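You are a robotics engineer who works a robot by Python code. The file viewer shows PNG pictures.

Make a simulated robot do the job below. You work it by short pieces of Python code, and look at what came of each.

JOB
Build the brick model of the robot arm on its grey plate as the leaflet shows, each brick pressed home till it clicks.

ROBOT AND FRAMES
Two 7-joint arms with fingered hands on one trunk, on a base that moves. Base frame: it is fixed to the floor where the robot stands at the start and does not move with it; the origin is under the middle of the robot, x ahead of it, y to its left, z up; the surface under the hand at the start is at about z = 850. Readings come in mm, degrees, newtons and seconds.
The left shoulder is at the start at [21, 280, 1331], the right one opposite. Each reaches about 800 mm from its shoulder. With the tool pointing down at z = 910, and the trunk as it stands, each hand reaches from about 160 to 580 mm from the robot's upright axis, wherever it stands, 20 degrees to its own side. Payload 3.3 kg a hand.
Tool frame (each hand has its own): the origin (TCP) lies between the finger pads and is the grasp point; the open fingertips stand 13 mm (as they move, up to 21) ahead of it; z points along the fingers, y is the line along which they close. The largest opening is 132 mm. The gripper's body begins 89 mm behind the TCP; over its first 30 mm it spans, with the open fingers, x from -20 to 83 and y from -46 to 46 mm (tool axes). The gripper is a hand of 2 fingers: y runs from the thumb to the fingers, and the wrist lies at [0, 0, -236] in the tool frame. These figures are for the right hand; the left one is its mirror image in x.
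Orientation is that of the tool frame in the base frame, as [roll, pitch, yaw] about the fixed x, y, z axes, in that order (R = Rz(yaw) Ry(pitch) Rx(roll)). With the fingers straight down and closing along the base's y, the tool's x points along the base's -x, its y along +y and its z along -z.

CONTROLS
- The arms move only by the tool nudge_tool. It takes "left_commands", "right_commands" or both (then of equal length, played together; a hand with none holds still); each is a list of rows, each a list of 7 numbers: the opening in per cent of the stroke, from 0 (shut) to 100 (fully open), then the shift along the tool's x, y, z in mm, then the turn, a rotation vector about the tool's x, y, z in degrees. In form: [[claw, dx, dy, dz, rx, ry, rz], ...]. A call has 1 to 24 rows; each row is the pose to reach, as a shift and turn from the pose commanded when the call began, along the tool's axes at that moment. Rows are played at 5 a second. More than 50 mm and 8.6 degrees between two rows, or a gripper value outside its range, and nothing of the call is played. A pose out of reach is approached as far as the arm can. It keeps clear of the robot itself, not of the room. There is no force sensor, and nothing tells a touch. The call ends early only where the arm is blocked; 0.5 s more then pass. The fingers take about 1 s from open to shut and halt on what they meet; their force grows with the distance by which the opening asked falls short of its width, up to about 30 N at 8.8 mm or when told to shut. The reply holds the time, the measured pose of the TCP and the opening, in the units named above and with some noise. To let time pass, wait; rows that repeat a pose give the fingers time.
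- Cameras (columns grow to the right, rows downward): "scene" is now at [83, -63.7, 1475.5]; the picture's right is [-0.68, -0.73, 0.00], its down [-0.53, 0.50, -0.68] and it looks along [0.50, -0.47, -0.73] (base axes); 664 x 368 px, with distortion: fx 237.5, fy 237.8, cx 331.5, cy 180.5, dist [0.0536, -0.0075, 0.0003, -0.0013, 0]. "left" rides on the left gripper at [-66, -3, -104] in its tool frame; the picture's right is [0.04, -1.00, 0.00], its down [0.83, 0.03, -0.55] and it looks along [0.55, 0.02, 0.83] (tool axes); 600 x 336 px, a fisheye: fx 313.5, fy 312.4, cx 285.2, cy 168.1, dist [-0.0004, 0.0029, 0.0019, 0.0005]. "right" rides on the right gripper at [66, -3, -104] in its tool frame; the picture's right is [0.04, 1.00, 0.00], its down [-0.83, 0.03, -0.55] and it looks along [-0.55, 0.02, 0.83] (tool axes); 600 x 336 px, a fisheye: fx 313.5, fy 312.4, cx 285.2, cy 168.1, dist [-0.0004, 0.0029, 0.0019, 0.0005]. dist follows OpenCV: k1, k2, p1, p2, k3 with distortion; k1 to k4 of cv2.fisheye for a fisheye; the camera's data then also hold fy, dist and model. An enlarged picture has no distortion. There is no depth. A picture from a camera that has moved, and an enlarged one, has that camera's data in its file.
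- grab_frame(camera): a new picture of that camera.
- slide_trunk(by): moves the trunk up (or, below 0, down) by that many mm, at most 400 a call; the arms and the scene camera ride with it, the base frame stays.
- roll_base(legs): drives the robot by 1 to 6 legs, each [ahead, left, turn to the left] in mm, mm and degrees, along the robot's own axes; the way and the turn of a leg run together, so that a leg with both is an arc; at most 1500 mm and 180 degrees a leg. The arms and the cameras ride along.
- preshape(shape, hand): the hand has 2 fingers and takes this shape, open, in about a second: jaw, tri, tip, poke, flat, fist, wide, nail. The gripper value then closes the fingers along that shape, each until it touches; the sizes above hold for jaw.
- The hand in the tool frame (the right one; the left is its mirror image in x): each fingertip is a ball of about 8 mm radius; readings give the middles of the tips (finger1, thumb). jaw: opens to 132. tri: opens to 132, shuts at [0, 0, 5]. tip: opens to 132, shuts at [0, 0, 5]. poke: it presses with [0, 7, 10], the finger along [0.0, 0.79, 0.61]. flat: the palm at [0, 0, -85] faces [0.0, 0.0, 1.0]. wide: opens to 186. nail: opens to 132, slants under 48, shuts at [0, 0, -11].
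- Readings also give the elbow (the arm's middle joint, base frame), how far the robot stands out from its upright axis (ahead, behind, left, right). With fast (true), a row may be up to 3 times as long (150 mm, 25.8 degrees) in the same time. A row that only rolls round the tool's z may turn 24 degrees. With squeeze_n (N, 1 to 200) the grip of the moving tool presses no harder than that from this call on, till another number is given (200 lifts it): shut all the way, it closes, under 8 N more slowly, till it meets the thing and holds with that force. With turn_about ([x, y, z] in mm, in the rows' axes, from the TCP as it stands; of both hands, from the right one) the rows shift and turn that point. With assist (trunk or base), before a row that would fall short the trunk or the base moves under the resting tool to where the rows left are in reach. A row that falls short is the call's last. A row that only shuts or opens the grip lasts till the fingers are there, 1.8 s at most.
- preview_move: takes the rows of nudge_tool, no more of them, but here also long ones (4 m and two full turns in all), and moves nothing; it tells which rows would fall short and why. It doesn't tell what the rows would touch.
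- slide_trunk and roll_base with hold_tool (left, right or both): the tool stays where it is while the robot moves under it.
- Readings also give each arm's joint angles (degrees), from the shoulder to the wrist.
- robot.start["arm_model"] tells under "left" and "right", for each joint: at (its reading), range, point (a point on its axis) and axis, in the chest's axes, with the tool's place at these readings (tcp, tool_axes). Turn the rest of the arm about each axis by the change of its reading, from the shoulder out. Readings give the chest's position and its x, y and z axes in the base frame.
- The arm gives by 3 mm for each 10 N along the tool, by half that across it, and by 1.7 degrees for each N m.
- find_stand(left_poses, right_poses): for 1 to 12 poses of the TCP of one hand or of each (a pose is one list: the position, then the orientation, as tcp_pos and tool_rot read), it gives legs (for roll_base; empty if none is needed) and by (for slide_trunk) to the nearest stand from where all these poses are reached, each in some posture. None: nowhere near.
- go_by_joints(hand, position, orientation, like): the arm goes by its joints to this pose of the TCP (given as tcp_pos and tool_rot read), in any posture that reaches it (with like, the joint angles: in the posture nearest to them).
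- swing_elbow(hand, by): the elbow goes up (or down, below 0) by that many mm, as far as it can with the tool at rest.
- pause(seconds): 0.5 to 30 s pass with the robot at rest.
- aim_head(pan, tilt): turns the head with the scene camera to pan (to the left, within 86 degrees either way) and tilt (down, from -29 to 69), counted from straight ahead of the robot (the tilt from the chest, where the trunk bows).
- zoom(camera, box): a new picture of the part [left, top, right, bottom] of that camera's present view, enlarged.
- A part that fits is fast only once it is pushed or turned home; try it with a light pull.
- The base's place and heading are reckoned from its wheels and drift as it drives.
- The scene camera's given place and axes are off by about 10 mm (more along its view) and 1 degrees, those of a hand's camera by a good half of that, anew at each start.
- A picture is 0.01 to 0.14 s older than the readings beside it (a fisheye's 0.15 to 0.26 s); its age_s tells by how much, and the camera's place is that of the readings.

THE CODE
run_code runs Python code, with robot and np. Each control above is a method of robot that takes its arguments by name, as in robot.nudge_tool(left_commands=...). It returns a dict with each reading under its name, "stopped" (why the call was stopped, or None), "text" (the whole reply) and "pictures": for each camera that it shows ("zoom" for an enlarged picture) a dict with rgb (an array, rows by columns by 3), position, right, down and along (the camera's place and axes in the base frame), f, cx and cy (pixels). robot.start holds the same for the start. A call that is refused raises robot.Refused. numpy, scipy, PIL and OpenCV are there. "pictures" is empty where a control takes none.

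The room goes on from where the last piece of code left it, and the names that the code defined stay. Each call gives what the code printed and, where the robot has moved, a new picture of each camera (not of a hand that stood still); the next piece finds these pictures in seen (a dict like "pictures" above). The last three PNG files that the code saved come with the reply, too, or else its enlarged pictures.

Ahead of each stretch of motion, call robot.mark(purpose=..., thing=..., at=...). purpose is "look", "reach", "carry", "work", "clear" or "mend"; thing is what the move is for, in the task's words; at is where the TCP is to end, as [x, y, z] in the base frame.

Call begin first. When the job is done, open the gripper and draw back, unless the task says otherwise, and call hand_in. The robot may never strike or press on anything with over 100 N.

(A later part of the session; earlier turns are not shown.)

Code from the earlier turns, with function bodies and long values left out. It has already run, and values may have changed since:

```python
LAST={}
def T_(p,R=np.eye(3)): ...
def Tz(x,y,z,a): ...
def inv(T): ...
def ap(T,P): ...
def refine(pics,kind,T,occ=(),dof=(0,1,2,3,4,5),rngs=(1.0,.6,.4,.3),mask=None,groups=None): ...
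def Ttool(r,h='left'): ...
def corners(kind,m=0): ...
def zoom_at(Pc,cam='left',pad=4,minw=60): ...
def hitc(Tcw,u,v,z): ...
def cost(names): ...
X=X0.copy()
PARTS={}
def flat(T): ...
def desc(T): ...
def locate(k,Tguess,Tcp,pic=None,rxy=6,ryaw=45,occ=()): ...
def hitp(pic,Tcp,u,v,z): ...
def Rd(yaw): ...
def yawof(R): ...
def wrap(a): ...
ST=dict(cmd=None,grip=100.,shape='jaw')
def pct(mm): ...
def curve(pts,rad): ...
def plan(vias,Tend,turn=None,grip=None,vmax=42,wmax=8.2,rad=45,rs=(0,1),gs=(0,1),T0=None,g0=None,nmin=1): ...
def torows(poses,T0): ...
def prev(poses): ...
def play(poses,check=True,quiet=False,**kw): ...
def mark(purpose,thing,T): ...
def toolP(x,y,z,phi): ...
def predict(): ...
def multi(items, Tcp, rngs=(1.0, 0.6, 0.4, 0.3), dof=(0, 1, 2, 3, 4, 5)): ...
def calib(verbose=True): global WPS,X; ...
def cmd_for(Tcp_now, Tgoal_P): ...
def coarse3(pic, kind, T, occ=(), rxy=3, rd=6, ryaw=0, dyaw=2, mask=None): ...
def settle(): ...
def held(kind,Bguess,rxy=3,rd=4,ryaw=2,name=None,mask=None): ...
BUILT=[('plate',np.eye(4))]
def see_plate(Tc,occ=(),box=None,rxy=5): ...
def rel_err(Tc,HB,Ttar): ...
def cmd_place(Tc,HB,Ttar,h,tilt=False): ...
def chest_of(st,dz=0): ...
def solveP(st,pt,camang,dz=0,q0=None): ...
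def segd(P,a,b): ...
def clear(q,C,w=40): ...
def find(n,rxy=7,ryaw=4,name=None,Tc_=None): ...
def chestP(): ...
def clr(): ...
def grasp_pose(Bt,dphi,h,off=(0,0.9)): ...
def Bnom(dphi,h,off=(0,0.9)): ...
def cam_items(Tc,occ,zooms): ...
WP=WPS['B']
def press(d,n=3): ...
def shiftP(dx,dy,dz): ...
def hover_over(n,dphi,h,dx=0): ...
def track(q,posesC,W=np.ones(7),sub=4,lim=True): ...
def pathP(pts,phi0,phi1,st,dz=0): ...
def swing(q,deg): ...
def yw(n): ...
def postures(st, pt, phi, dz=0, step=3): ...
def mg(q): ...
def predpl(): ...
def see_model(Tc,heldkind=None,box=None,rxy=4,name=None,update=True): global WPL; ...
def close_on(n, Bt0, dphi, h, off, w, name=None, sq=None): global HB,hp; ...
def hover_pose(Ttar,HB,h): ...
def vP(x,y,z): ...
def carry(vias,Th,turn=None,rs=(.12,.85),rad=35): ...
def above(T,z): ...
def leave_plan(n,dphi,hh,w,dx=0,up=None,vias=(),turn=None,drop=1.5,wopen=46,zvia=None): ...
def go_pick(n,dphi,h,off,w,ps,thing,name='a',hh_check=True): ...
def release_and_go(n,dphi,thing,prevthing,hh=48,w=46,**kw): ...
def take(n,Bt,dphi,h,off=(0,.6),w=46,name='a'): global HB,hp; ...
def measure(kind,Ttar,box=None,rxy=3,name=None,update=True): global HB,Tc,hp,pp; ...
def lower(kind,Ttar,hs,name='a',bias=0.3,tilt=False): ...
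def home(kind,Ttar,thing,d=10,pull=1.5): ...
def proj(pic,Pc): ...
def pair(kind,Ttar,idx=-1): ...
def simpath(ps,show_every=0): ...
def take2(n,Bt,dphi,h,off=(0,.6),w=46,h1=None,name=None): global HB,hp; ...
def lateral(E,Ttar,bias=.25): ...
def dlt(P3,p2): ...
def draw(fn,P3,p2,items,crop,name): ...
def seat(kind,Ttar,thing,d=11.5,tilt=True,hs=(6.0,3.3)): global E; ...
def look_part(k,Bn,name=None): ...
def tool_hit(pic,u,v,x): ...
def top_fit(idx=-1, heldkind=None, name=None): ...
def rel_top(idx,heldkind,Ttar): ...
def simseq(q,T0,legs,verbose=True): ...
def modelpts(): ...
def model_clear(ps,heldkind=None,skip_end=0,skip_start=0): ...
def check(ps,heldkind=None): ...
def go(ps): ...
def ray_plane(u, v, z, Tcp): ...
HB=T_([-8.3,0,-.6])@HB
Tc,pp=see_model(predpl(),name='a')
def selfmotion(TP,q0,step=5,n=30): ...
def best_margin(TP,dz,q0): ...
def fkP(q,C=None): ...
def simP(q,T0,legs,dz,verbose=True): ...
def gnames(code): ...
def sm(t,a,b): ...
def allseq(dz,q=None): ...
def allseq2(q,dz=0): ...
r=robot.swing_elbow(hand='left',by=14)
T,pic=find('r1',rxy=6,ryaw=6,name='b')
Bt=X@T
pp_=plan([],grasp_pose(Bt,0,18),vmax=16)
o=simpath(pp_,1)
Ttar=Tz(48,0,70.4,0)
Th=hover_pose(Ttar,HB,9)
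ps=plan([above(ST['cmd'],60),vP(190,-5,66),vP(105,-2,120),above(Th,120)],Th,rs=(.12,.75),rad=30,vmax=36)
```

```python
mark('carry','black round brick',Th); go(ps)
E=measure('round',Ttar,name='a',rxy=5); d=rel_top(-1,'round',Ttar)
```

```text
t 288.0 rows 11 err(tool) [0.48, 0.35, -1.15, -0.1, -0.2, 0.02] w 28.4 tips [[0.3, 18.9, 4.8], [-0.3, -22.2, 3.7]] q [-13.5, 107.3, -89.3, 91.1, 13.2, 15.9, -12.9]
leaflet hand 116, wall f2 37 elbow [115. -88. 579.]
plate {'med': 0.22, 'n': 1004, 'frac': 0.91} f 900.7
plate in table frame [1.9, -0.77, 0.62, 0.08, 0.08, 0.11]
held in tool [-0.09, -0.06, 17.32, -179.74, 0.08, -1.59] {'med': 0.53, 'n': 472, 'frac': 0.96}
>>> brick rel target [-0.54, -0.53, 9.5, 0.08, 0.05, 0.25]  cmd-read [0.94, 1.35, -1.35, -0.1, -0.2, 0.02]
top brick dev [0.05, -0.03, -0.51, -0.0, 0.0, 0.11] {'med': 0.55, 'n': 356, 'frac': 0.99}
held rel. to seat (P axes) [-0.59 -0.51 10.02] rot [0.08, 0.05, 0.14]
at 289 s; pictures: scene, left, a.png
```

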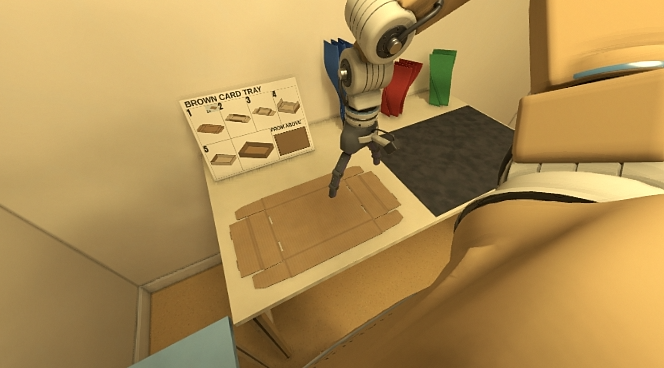

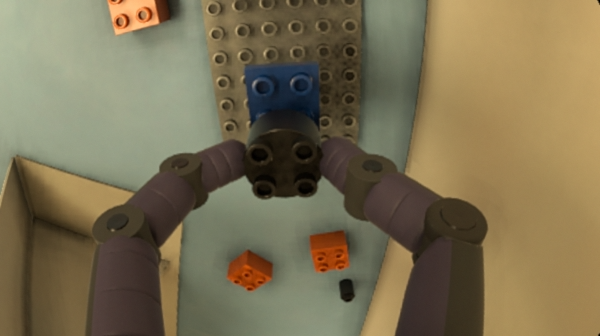

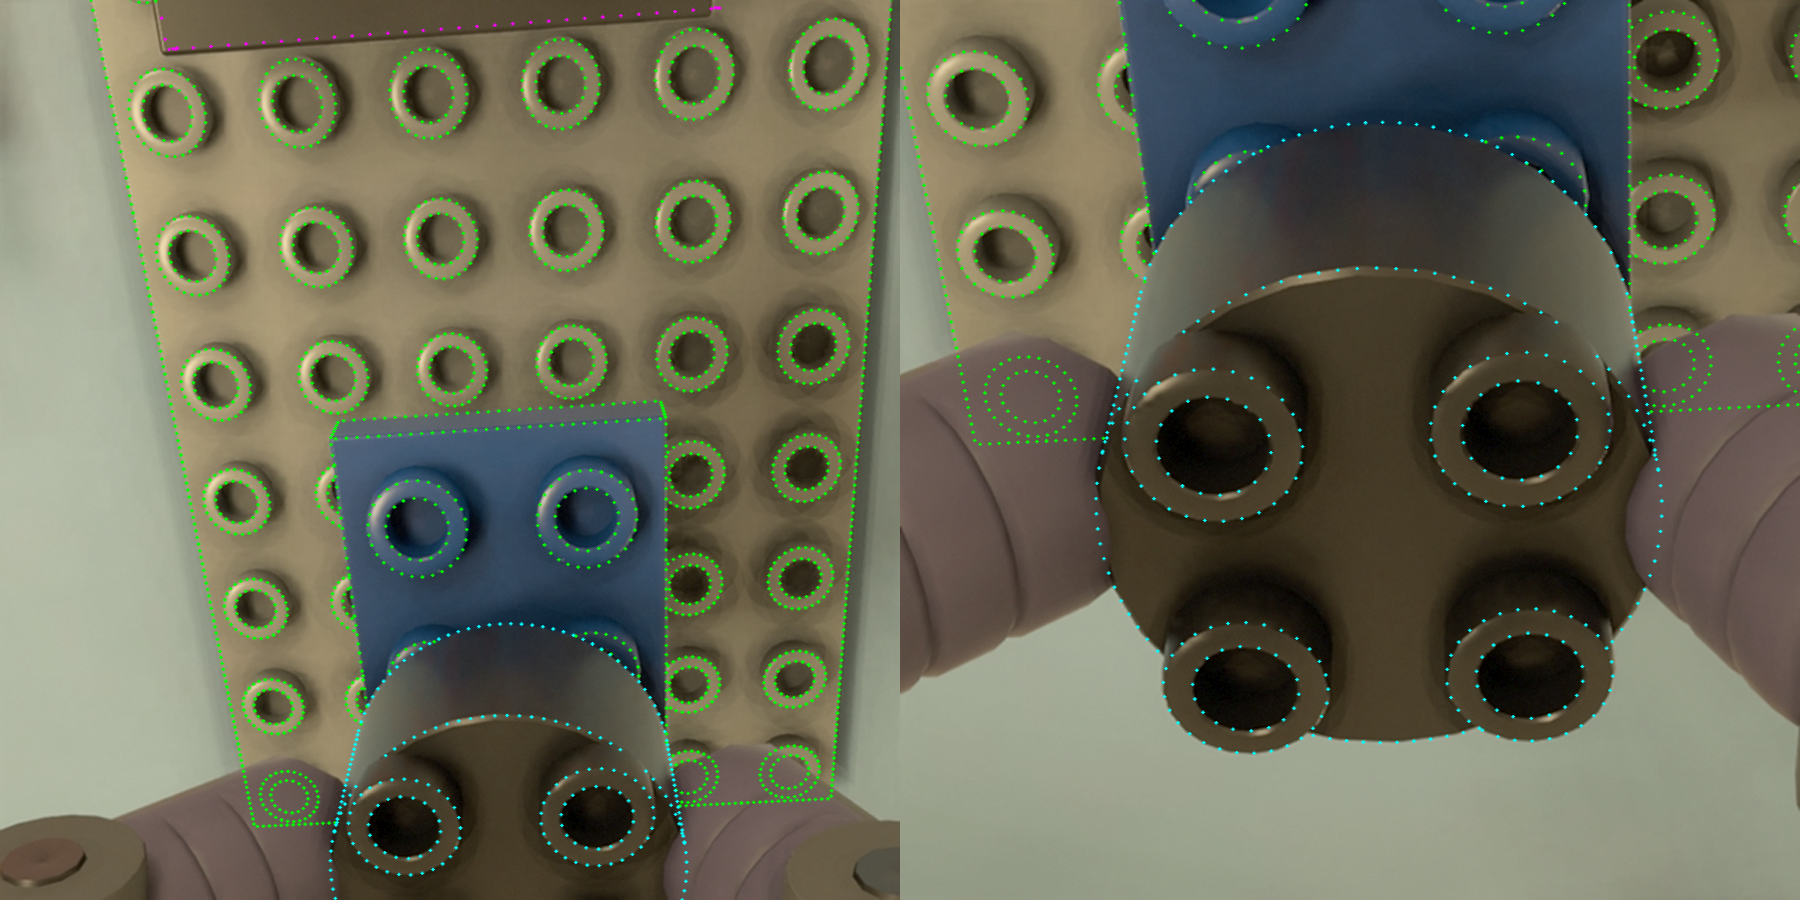

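```python
seat('round',Ttar,'black round brick',hs=(6.5,3.5),d=12)
```

```text
t 289.6 rows 2 err(tool) [0.02, -0.02, -1.46, -0.02, -0.25, -0.23] w 28.8 tips [[0.3, 18.9, 4.8], [0.1, -21.3, 4.3]] q [-13.5, 106.0, -88.5, 89.7, 12.4, 15.8, -12.9]
plate {'med': 0.23, 'n': 986, 'frac': 0.9} f 873.2
plate in table frame [1.11, 0.41, 1.11, 0.09, 0.11, 0.32]
held in tool [-0.15, -0.07, 17.23, -179.62, -0.04, -1.72] {'med': 0.6, 'n': 460, 'frac': 0.96}
>>> brick rel target [0.09, 0.07, 3.24, 0.19, 0.13, 0.16]  cmd-read [0.02, -0.02, -1.46, -0.02, -0.25, -0.23]
lateral 0.17757514921475437
t 291.0 rows 3 err(tool) [0.62, -0.39, -8.26, 0.28, -0.45, -0.13] w 29.1 tips [[0.3, 20.7, 4.7], [-0.3, -20.7, 3.3]] q [-13.5, 104.7, -87.9, 88.4, 11.7, 15.8, -13.0]
plate {'med': 0.23, 'n': 1000, 'frac': 0.91} f 838.8
plate in table frame [1.78, 0.5, 0.74, 0.12, 0.08, 0.2]
held in tool [-0.17, 0.36, 15.89, -179.91, 0.17, -1.76] {'med': 0.6, 'n': 471, 'frac': 0.97}
>>> brick rel target [0.06, 0.06, -0.38, -0.02, -0.16, 0.13]  cmd-read [0.62, -0.39, -8.16, 0.08, -0.15, -0.03]
t 292.3 rows 2 err(tool) [0.2, -0.1, -0.4, -0.22, -0.05, 0.07] w 28.6 tips [[0.3, 20.7, 4.7], [-0.3, -20.7, 3.3]] q [-13.4, 105.6, -88.8, 89.3, 12.9, 16.0, -12.9]
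plate {'med': 0.23, 'n': 1013, 'frac': 0.91} f 853.8
plate in table frame [3.18, 0.34, 1.68, 0.02, -0.91, 0.25]
held in tool [0.01, 0.17, 17.05, -179.69, 0.9, -1.82] {'med': 0.55, 'n': 475, 'frac': 0.97}
>>> brick rel target [-0.02, -0.0, -0.3, -0.01, -0.08, 0.14]  cmd-read [0.47, -0.23, -0.6, -0.22, 0.05, -0.03]
PULLED
at 293 s; pictures: scene, left, a.png, b.png
```

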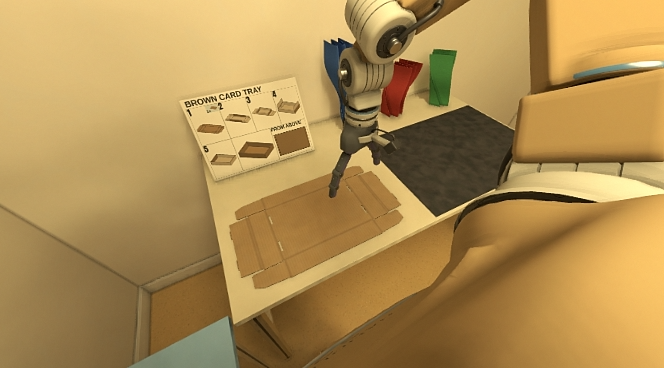

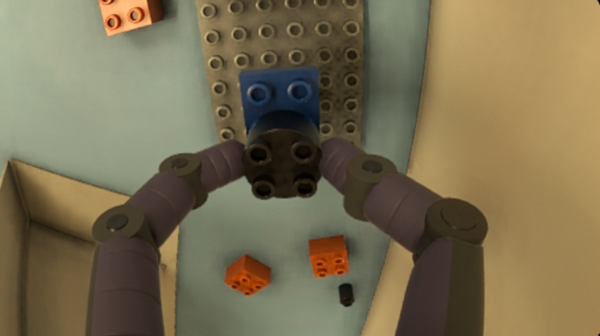

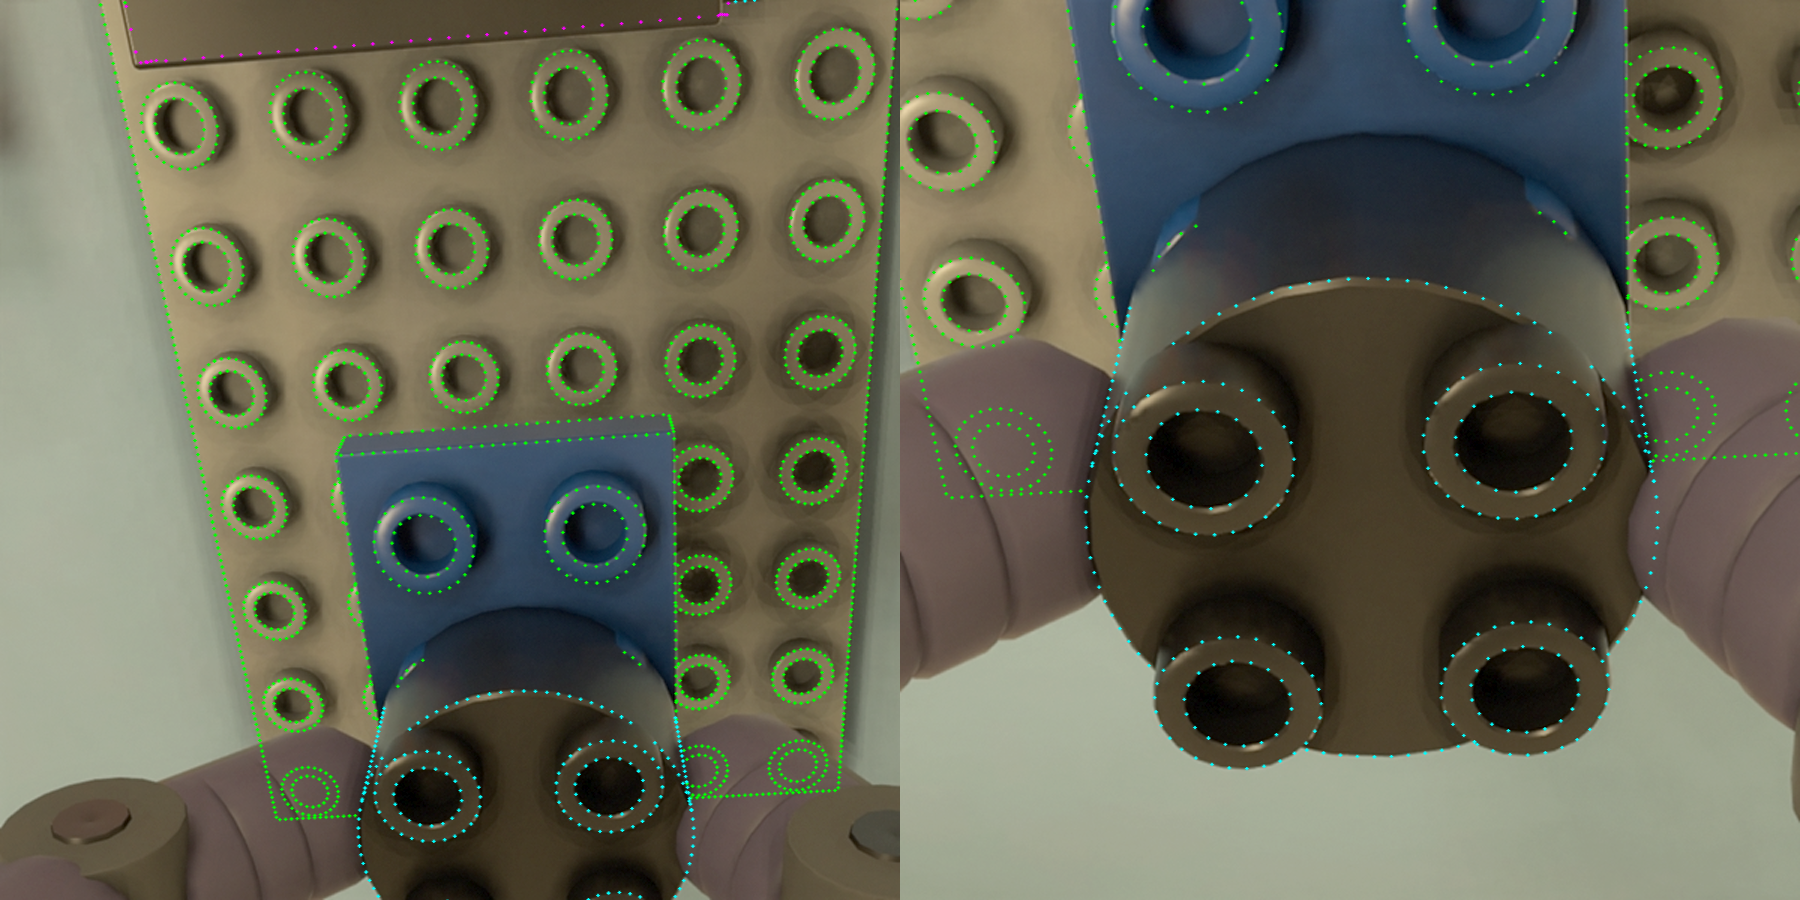

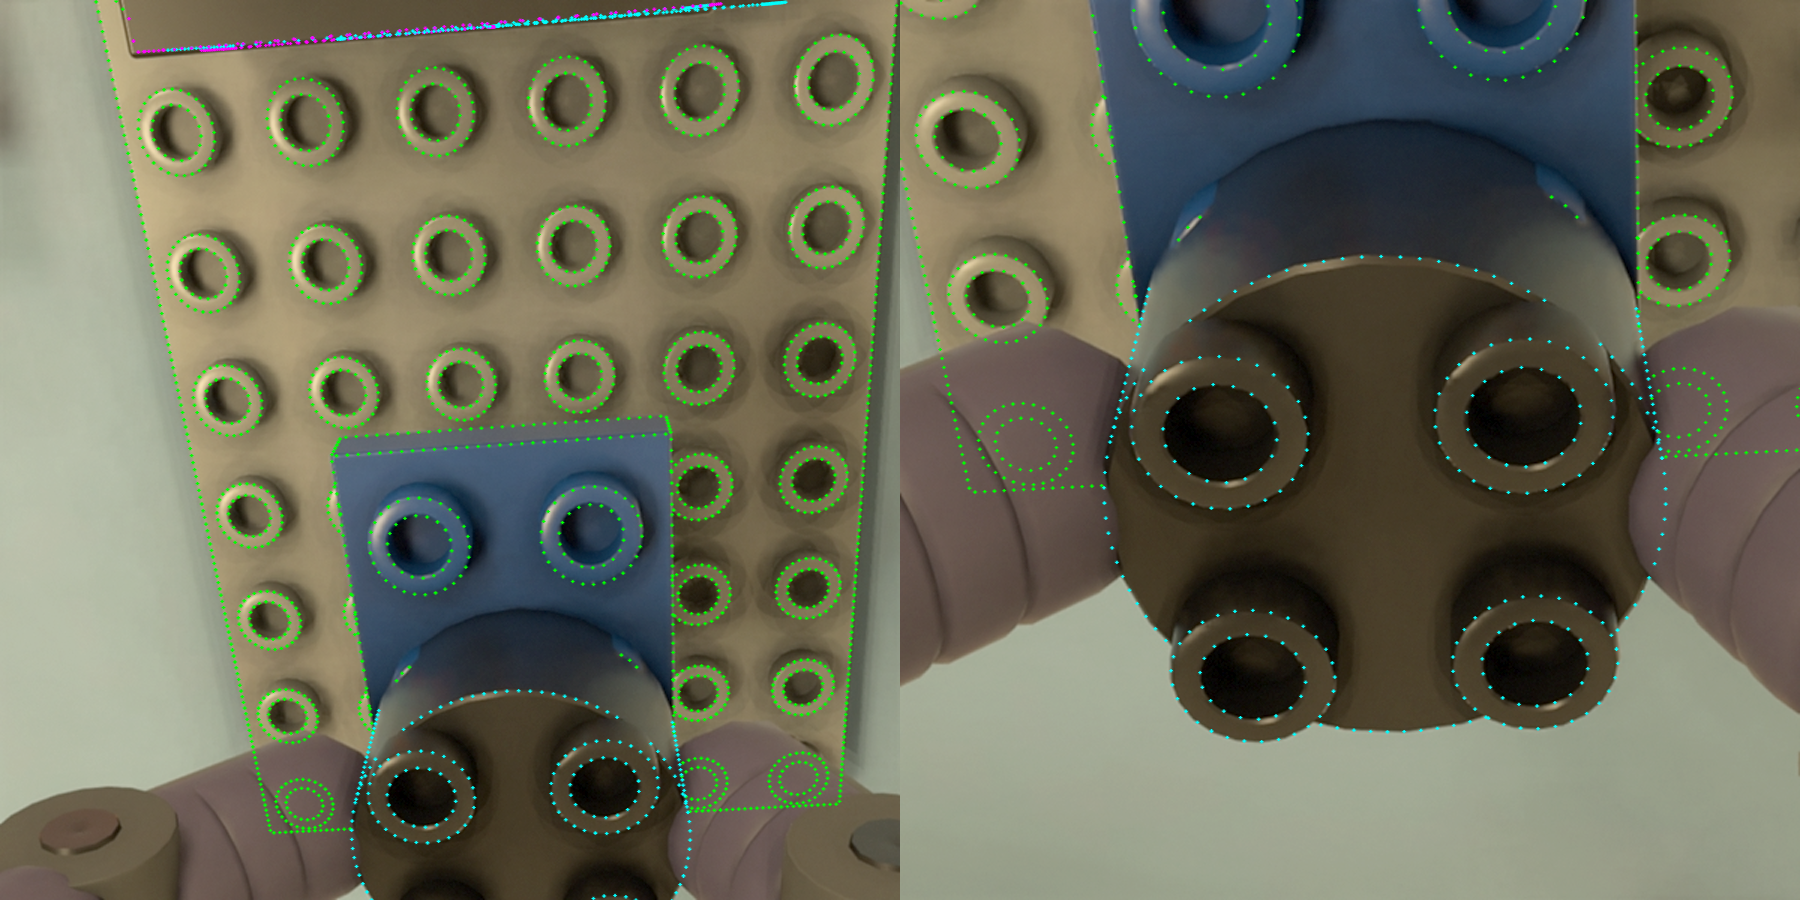

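```python
BUILT.append(('round',Ttar.copy()))
for n,dphi,vias in (('oA',0,[vP(110,-10,118)]),('oA',90,[vP(110,-10,118)]),('oB',90,[vP(110,5,118)])):
    ps=leave_plan(n,dphi,48,46,up=122,vias=vias,zvia=68); check(ps+plan([],hover_over(n,dphi,17),T0=ps[-1][1],vmax=16))
```

```text
oA rows 10 predicted end q [-32.  95. -24.  98. -35.  -3. -55.] maxerr 0.0 leaflet wrist 68, wall cam 76 | every row is in reach
rows 13 end q [-26, 82, -19, 90, -45, -8, -65] maxerr 0.0 | leaflet wrist 68 |  wall f2 36 | every row is in reach
model clearance: f1b -7, f2b 5, f2b 5, f2b 14, f1b 35, f1b 63, cam 92, cam 103, cam 112, cam 108, cam 104, cam 99, cam 97
oA rows 10 predicted end q [ -9.  93. -43.  98. -38.  -4.  34.] maxerr 0.0 leaflet wrist 68, wall fore 92 | every row is in reach
rows 13 end q [-8, 86, -42, 91, -40, -6, 29] maxerr 0.0 | leaflet wrist 67 |  wall f2 36 | every row is in reach
model clearance: f1b -7, f2b 5, f2b 5, f2b 13, f2b 29, f2b 55, f2 76, f2 99, f2 110, f2 111, f2 112, f2 112, f2 112
oB rows 19 predicted end q [  1.  89. -52.  76. -40.  10.  75.] maxerr 0.0 leaflet wrist 131, wall wrist 20 | every row is in reach
rows 22 end q [3, 83, -52, 69, -42, 9, 70] maxerr 0.0 | leaflet cam 95 |  wall wrist 20 | every row is in reach
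model clearance: f1b -7, f2b 5, f2b 5, f2b 5, f1b 11, f2b 15, f2b 16, f2b 19, f2b 24, f2b 30, f2b 36, f2b 42, f2 44, f2 46, f2 52, f2 59, f2 66, f2 68, f2 68, f2 69, f2 69, f2 69
at 293 s; pictures: scene
```

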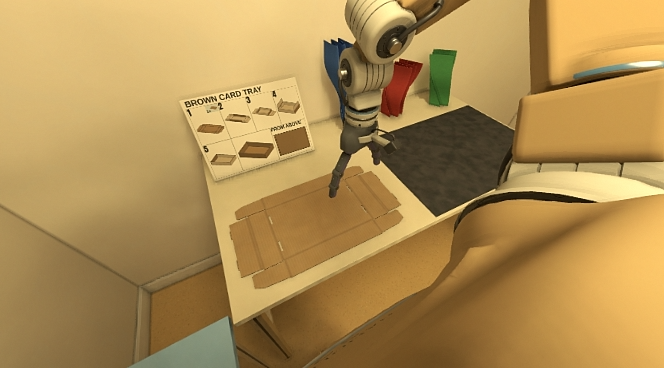

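```python
ps=leave_plan('oB',90,48,46,up=124,vias=[vP(110,5,120)],zvia=70)
T0=ps[1][1]; Th=ps[-1][1]
ps=ps[:2]+plan([above(T0,124),vP(110,5,120),above(Th,70)],Th,T0=T0,g0=pct(46),grip=pct(46),rs=(.12,1.0),rad=30); check(ps)
mark('clear','black round brick',ps[3][1]); play(ps[:2],check=False,quiet=True)
mark('reach','orange 2x2 brick',hover_over('oB',90,18)); play(ps[2:]); settle(); clr()
T,pic=find('oB',rxy=5,ryaw=4,name='b'); Bt=X@T; print('in tool',desc(Bt))
```

```text
oB rows 19 predicted end q [  1.  89. -51.  76. -40.  10.  75.] maxerr 0.0 leaflet wrist 131, wall wrist 20 | every row is in reach
rows 16 end q [-1, 89, -49, 76, -40, 10, 75] maxerr 0.0 | leaflet cam 98 |  wall wrist 20 | every row is in reach
model clearance: f1b -7, f2b 5, f2b 5, f1b 7, f1b 14, f2b 17, f2b 20, f2b 27, f2b 36, f2b 44, f2 50, f2 54, f2 60, f2 67, f2 68, f2 68
t 297.1 rows 14 err(tool) [0.24, 0.47, 0.02, 0.0, -0.1, -0.17] w 47.7 tips [[0.0, 31.2, 4.9], [-0.7, -32.1, 4.6]] q [-0.4, 90.3, -52.0, 76.7, -38.2, 10.8, 75.7]
leaflet wrist 130, wall wrist 20 elbow [115. -84. 505.]
oB [203.11, 31.37, -0.39, -0.0, 0.0, 8.5] moved [ 1.4  1.2 -0.4] {'med': 0.38, 'n': 528, 'frac': 0.96}
in tool [0.63, 2.18, 48.37, -180.0, 0.1, 90.47]
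at 298 s; pictures: scene, left, b.png
```

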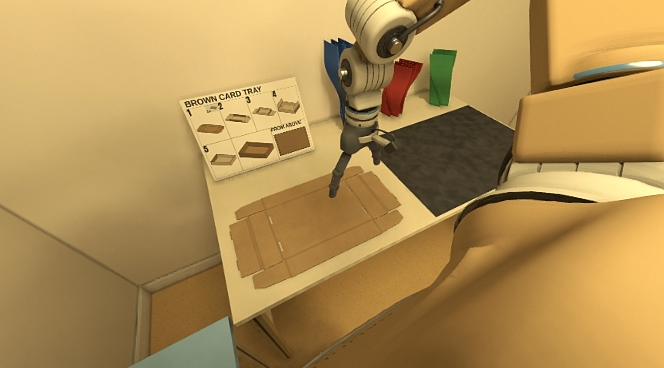

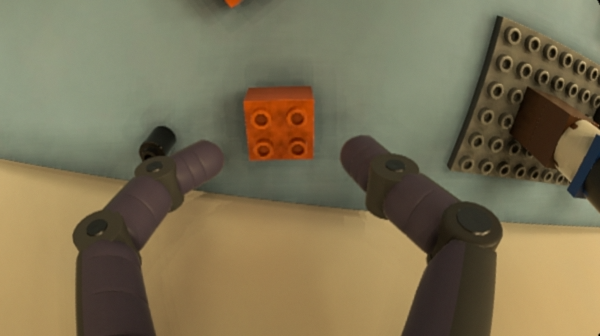

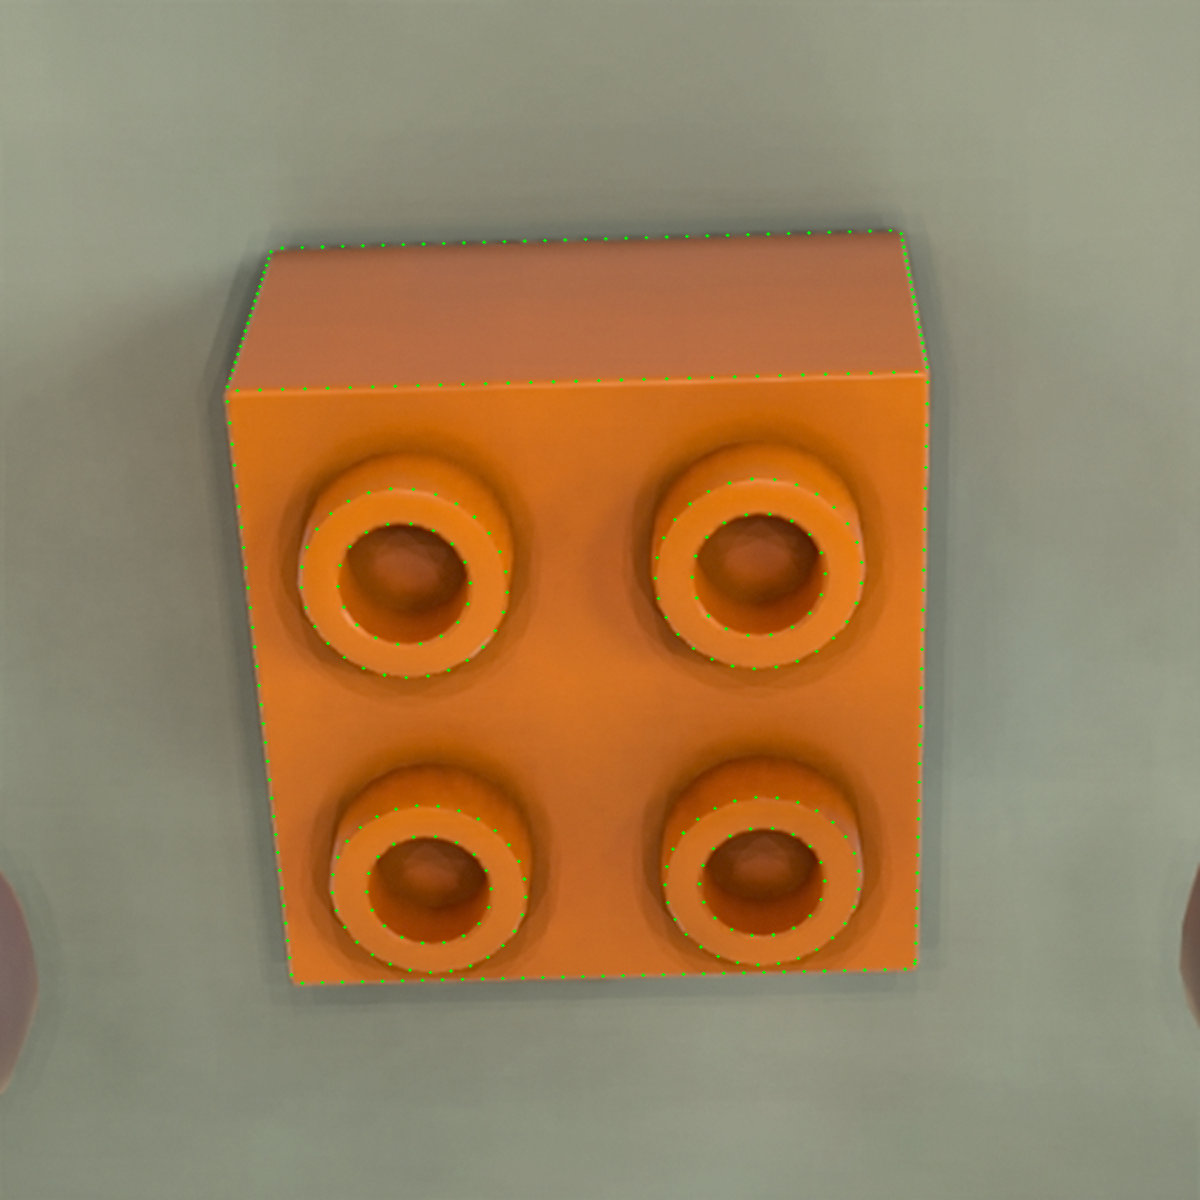

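```python
T1,_=find('one',rxy=5,ryaw=2,name='c')
take('oB',Bt,90,18.5,name=None); assert 22<LAST['left_grip_width']<32
PARTS.pop('oB'); Ttar=Tz(48,0,89.6,0); Th=hover_pose(Ttar,HB,9); print(desc(inv(WP)@Th))
ps=plan([above(ST['cmd'],70),vP(120,10,140),above(Th,140)],Th,rs=(.12,.75),rad=30,vmax=38); check(ps,'b22')
mark('carry','orange 2x2 brick',Th); go(ps)
E=measure('b22',Ttar,name='a',rxy=5)
```

```text
one [268.59, 52.46, -1.2, 0.0, 0.0, 21.51] moved [ 3.1 -0.2 -1.2] {'med': 0.63, 'n': 160, 'frac': 0.74}
t 300.0 rows 5 err(tool) [0.41, 0.86, -0.95, 0.0, -0.3, 0.06] w 29.3 tips [[0.0, 22.8, 3.3], [0.3, -19.7, 3.0]] q [1.7, 83.4, -51.0, 69.2, -40.9, 9.5, 69.8]
held in tool [1.14, 2.83, 17.15, -179.71, -1.07, 89.93] {'med': 0.62, 'n': 527, 'frac': 0.97}
width 29.3
[46.96, -0.48, 115.75, 180.0, 0.0, 90.13]
rows 9 end q [3, 111, -97, 94, 4, 17, 73] maxerr 0.0 | leaflet cam 65 |  wall wrist 20 | every row is in reach
model clearance: f2 71, f2 68, f2 56, f2 48, f2b 40, f2b 31, held 27, held 14, held 3
t 302.8 rows 9 err(tool) [-1.67, 1.8, -0.52, 0.0, -0.1, 0.07] w 29.3 tips [[-0.3, 22.6, 3.9], [0.3, -19.7, 3.0]] q [3.8, 111.0, -98.2, 93.6, 4.2, 17.4, 72.9]
leaflet cam 96, wall wrist 51 elbow [  91. -102.  603.]
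plate {'med': 0.19, 'n': 1339, 'frac': 0.96} f 534.4
plate in table frame [3.23, -0.82, 0.08, 0.25, -0.04, 0.29]
held in tool [1.27, 2.88, 17.2, -179.78, -1.0, 90.04] {'med': 0.53, 'n': 520, 'frac': 0.96}
>>> brick rel target [0.24, -0.31, 9.67, -0.03, 1.04, -0.27]  cmd-read [-2.11, 1.55, -0.82, 0.0, 0.0, 0.07]
at 304 s; pictures: scene, left, c.png, a.png
```

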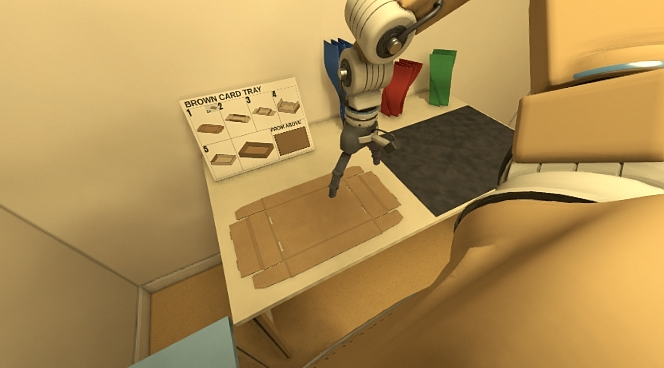

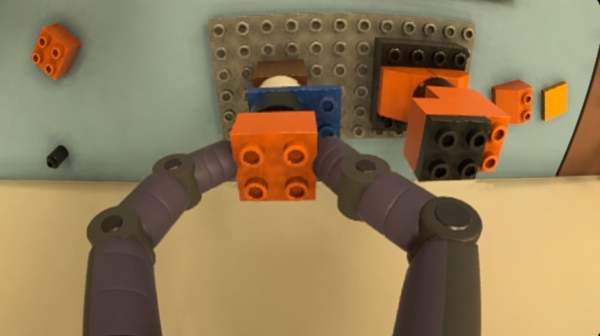

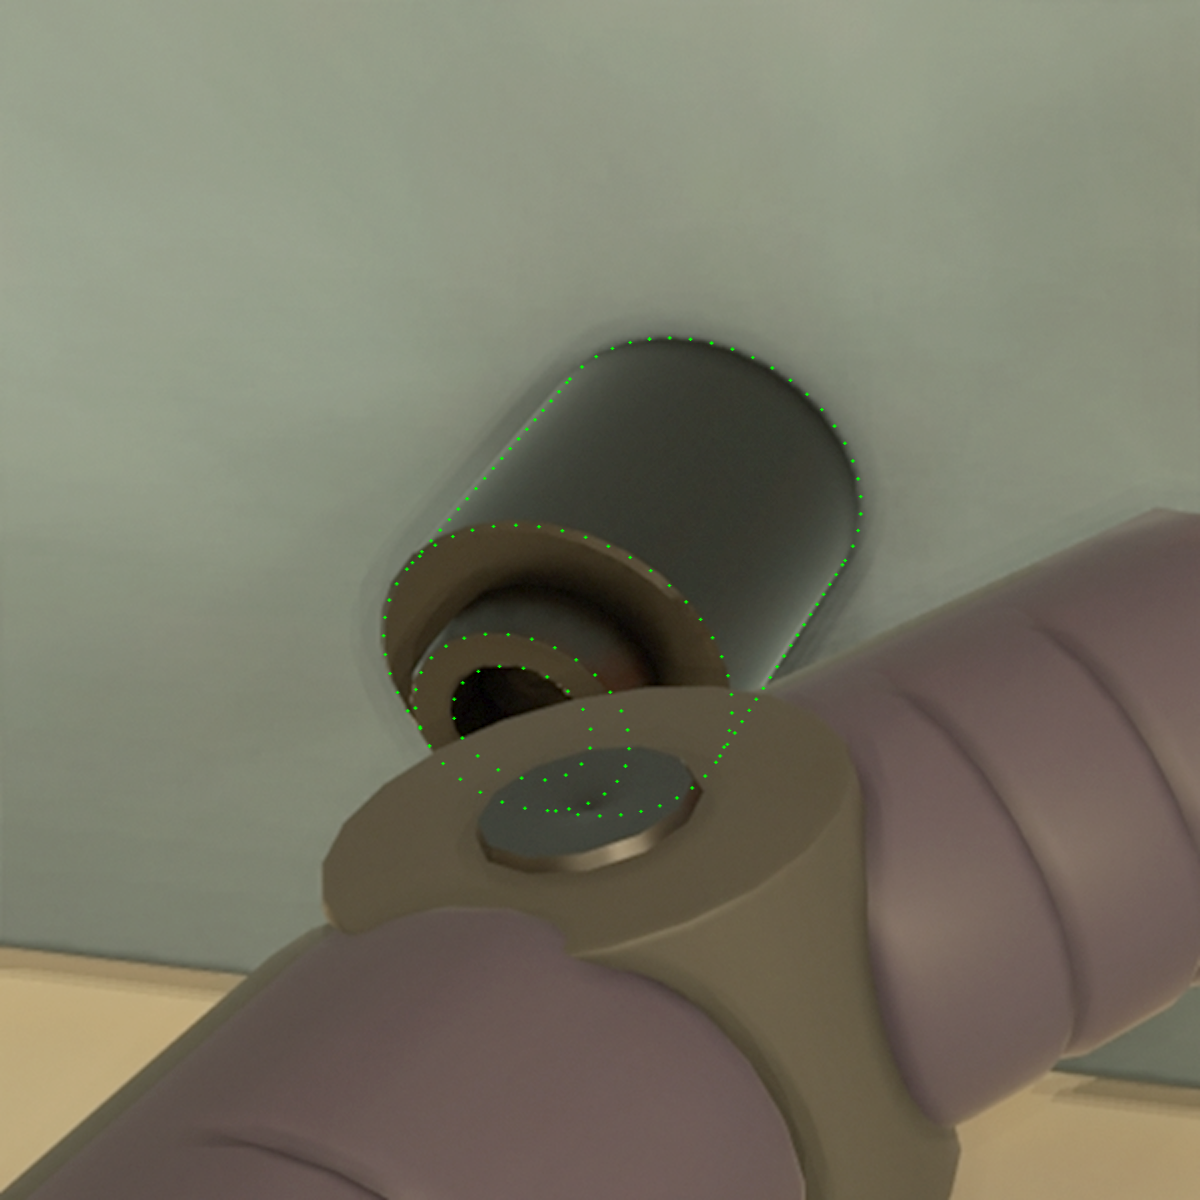

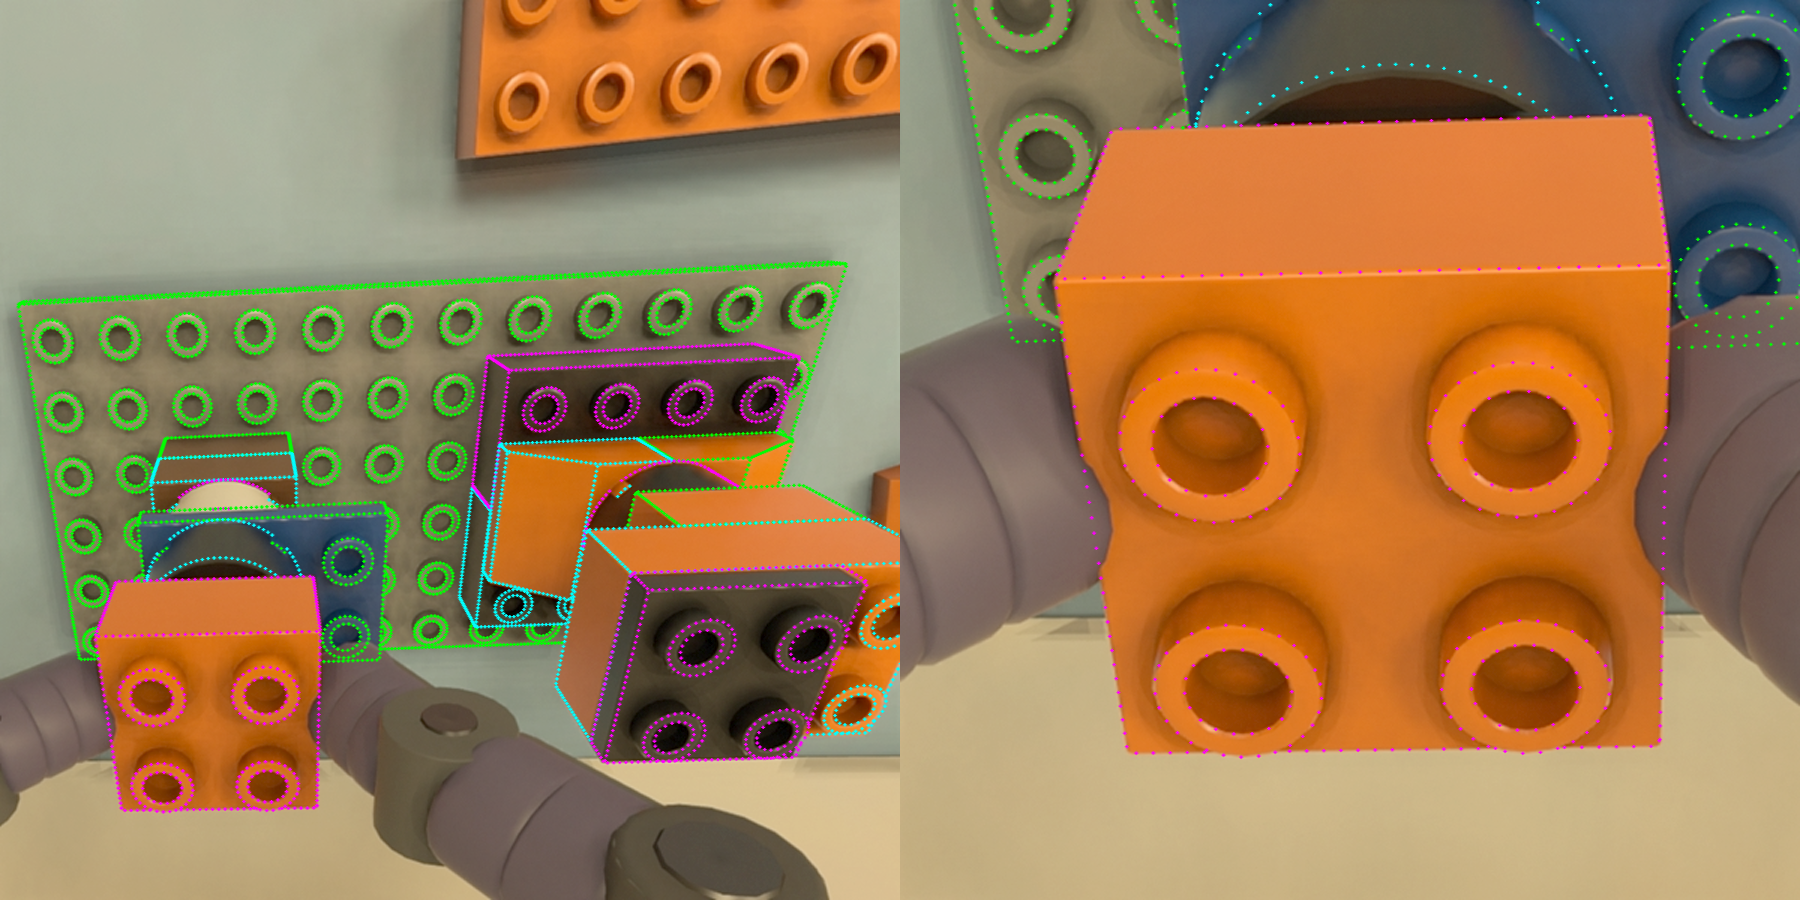

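```python
PARTS['one']=('one',Tz(268.3,52.4,0,0))
def dev(idx,heldkind=None,dof=(0,1)):
    k,T0=BUILT[idx]; T=Tc@T0; pic=zoom_at(ap(T,corners(k,4)))
    occ=([(heldkind,inv(X)@HB)] if heldkind else [])+[(k2,T_(Tc[:3,2]*-.15)@Tc@T2) for j,(k2,T2) in enumerate(BUILT) if j>0 and j!=idx%len(BUILT)]
    T2,info=refine(pic,k,T,occ,dof=dof); D=inv(Tc)@T2; print(idx,k,(D[:3,3]-T0[:3,3]).round(2),'yaw %.2f'%wrap(yawof(D[:3,:3])-yawof(T0[:3,:3])),info)
for i in (8,7,10,12): dev(i,'b22',dof=(0,1,5))
seat('b22',Ttar,'orange 2x2 brick',hs=(6.5,3.5),d=12)
```

```text
8 p22 [0.53 0.06 0.  ] yaw -0.51 {'med': 0.75, 'n': 553, 'frac': 0.99}
7 b23 [ 0.27  0.14 -0.  ] yaw -0.13 {'med': 0.33, 'n': 428, 'frac': 0.97}
10 b22 [-0.05  0.28  0.  ] yaw 0.04 {'med': 0.43, 'n': 156, 'frac': 0.97}
12 p23 [-0.05  0.41  0.  ] yaw 0.39 {'med': 0.58, 'n': 304, 'frac': 0.85}
t 304.2 rows 2 err(tool) [0.89, 1.35, -1.32, 0.04, -0.22, -0.17] w 29.3 tips [[-0.3, 22.6, 3.9], [0.3, -19.7, 3.0]] q [4.7, 109.7, -100.2, 91.9, 6.4, 18.1, 73.6]
plate {'med': 0.2, 'n': 1354, 'frac': 0.96} f 510.6
plate in table frame [3.43, 0.88, 0.36, 0.08, 0.04, 0.3]
held in tool [1.23, 2.86, 17.22, 179.94, -0.9, 89.99] {'med': 0.53, 'n': 524, 'frac': 0.97}
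>>> brick rel target [-0.32, 1.1, 3.77, -0.34, -0.14, 0.28]  cmd-read [0.78, 1.61, -1.32, 0.04, -0.22, -0.17]
lateral 0.9102376862421608
t 305.6 rows 2 err(tool) [-0.83, 1.0, -0.7, 0.04, -0.22, 0.06] w 29.3 tips [[-0.3, 22.6, 3.9], [0.3, -19.7, 3.0]] q [4.6, 109.6, -100.3, 92.1, 6.5, 17.9, 73.2]
plate {'med': 0.19, 'n': 1350, 'frac': 0.96} f 514.1
plate in table frame [3.04, -0.46, -0.36, 0.16, 0.04, 0.13]
held in tool [1.45, 2.89, 17.14, -179.22, -0.82, 89.92] {'med': 0.5, 'n': 520, 'frac': 0.96}
>>> brick rel target [-0.2, 0.49, 3.18, 0.43, -0.22, 0.02]  cmd-read [-0.83, 1.0, -0.7, 0.04, -0.22, 0.06]
lateral 0.3114860729321764
t 307.0 rows 3 err(tool) [-0.64, 0.28, -7.32, 0.04, 0.08, 0.06] w 29.7 tips [[-0.3, 22.6, 3.9], [-0.3, -18.0, 2.8]] q [4.7, 108.4, -100.6, 91.0, 6.8, 17.5, 73.3]
plate {'med': 0.19, 'n': 1335, 'frac': 0.95} f 496.8
plate in table frame [2.38, -0.18, -0.93, 0.14, -0.04, 0.13]
held in tool [1.26, 3.03, 15.7, -179.99, -0.76, 89.96] {'med': 0.55, 'n': 503, 'frac': 0.95}
>>> brick rel target [-0.18, 0.36, -0.27, -0.04, -0.2, -0.03]  cmd-read [-0.55, 0.24, -7.32, 0.04, 0.08, 0.06]
t 308.3 rows 2 err(tool) [-0.92, -0.52, 1.59, -0.06, -0.22, 0.06] w 29.4 tips [[-0.3, 22.6, 3.9], [0.4, -19.1, 2.7]] q [4.6, 109.2, -100.2, 91.9, 6.4, 17.7, 73.2]
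plate {'med': 0.21, 'n': 1336, 'frac': 0.96} f 502.6
plate in table frame [2.49, -0.54, -0.63, 0.2, -0.53, 0.1]
held in tool [1.3, 2.78, 17.02, -179.69, -0.36, 89.94] {'med': 0.5, 'n': 516, 'frac': 0.95}
>>> brick rel target [-0.13, 0.5, -0.2, -0.09, -0.21, 0.03]  cmd-read [-0.84, -0.33, 1.19, -0.06, -0.22, 0.06]
PULLED
at 309 s; pictures: scene, left, a.png, b.png
```

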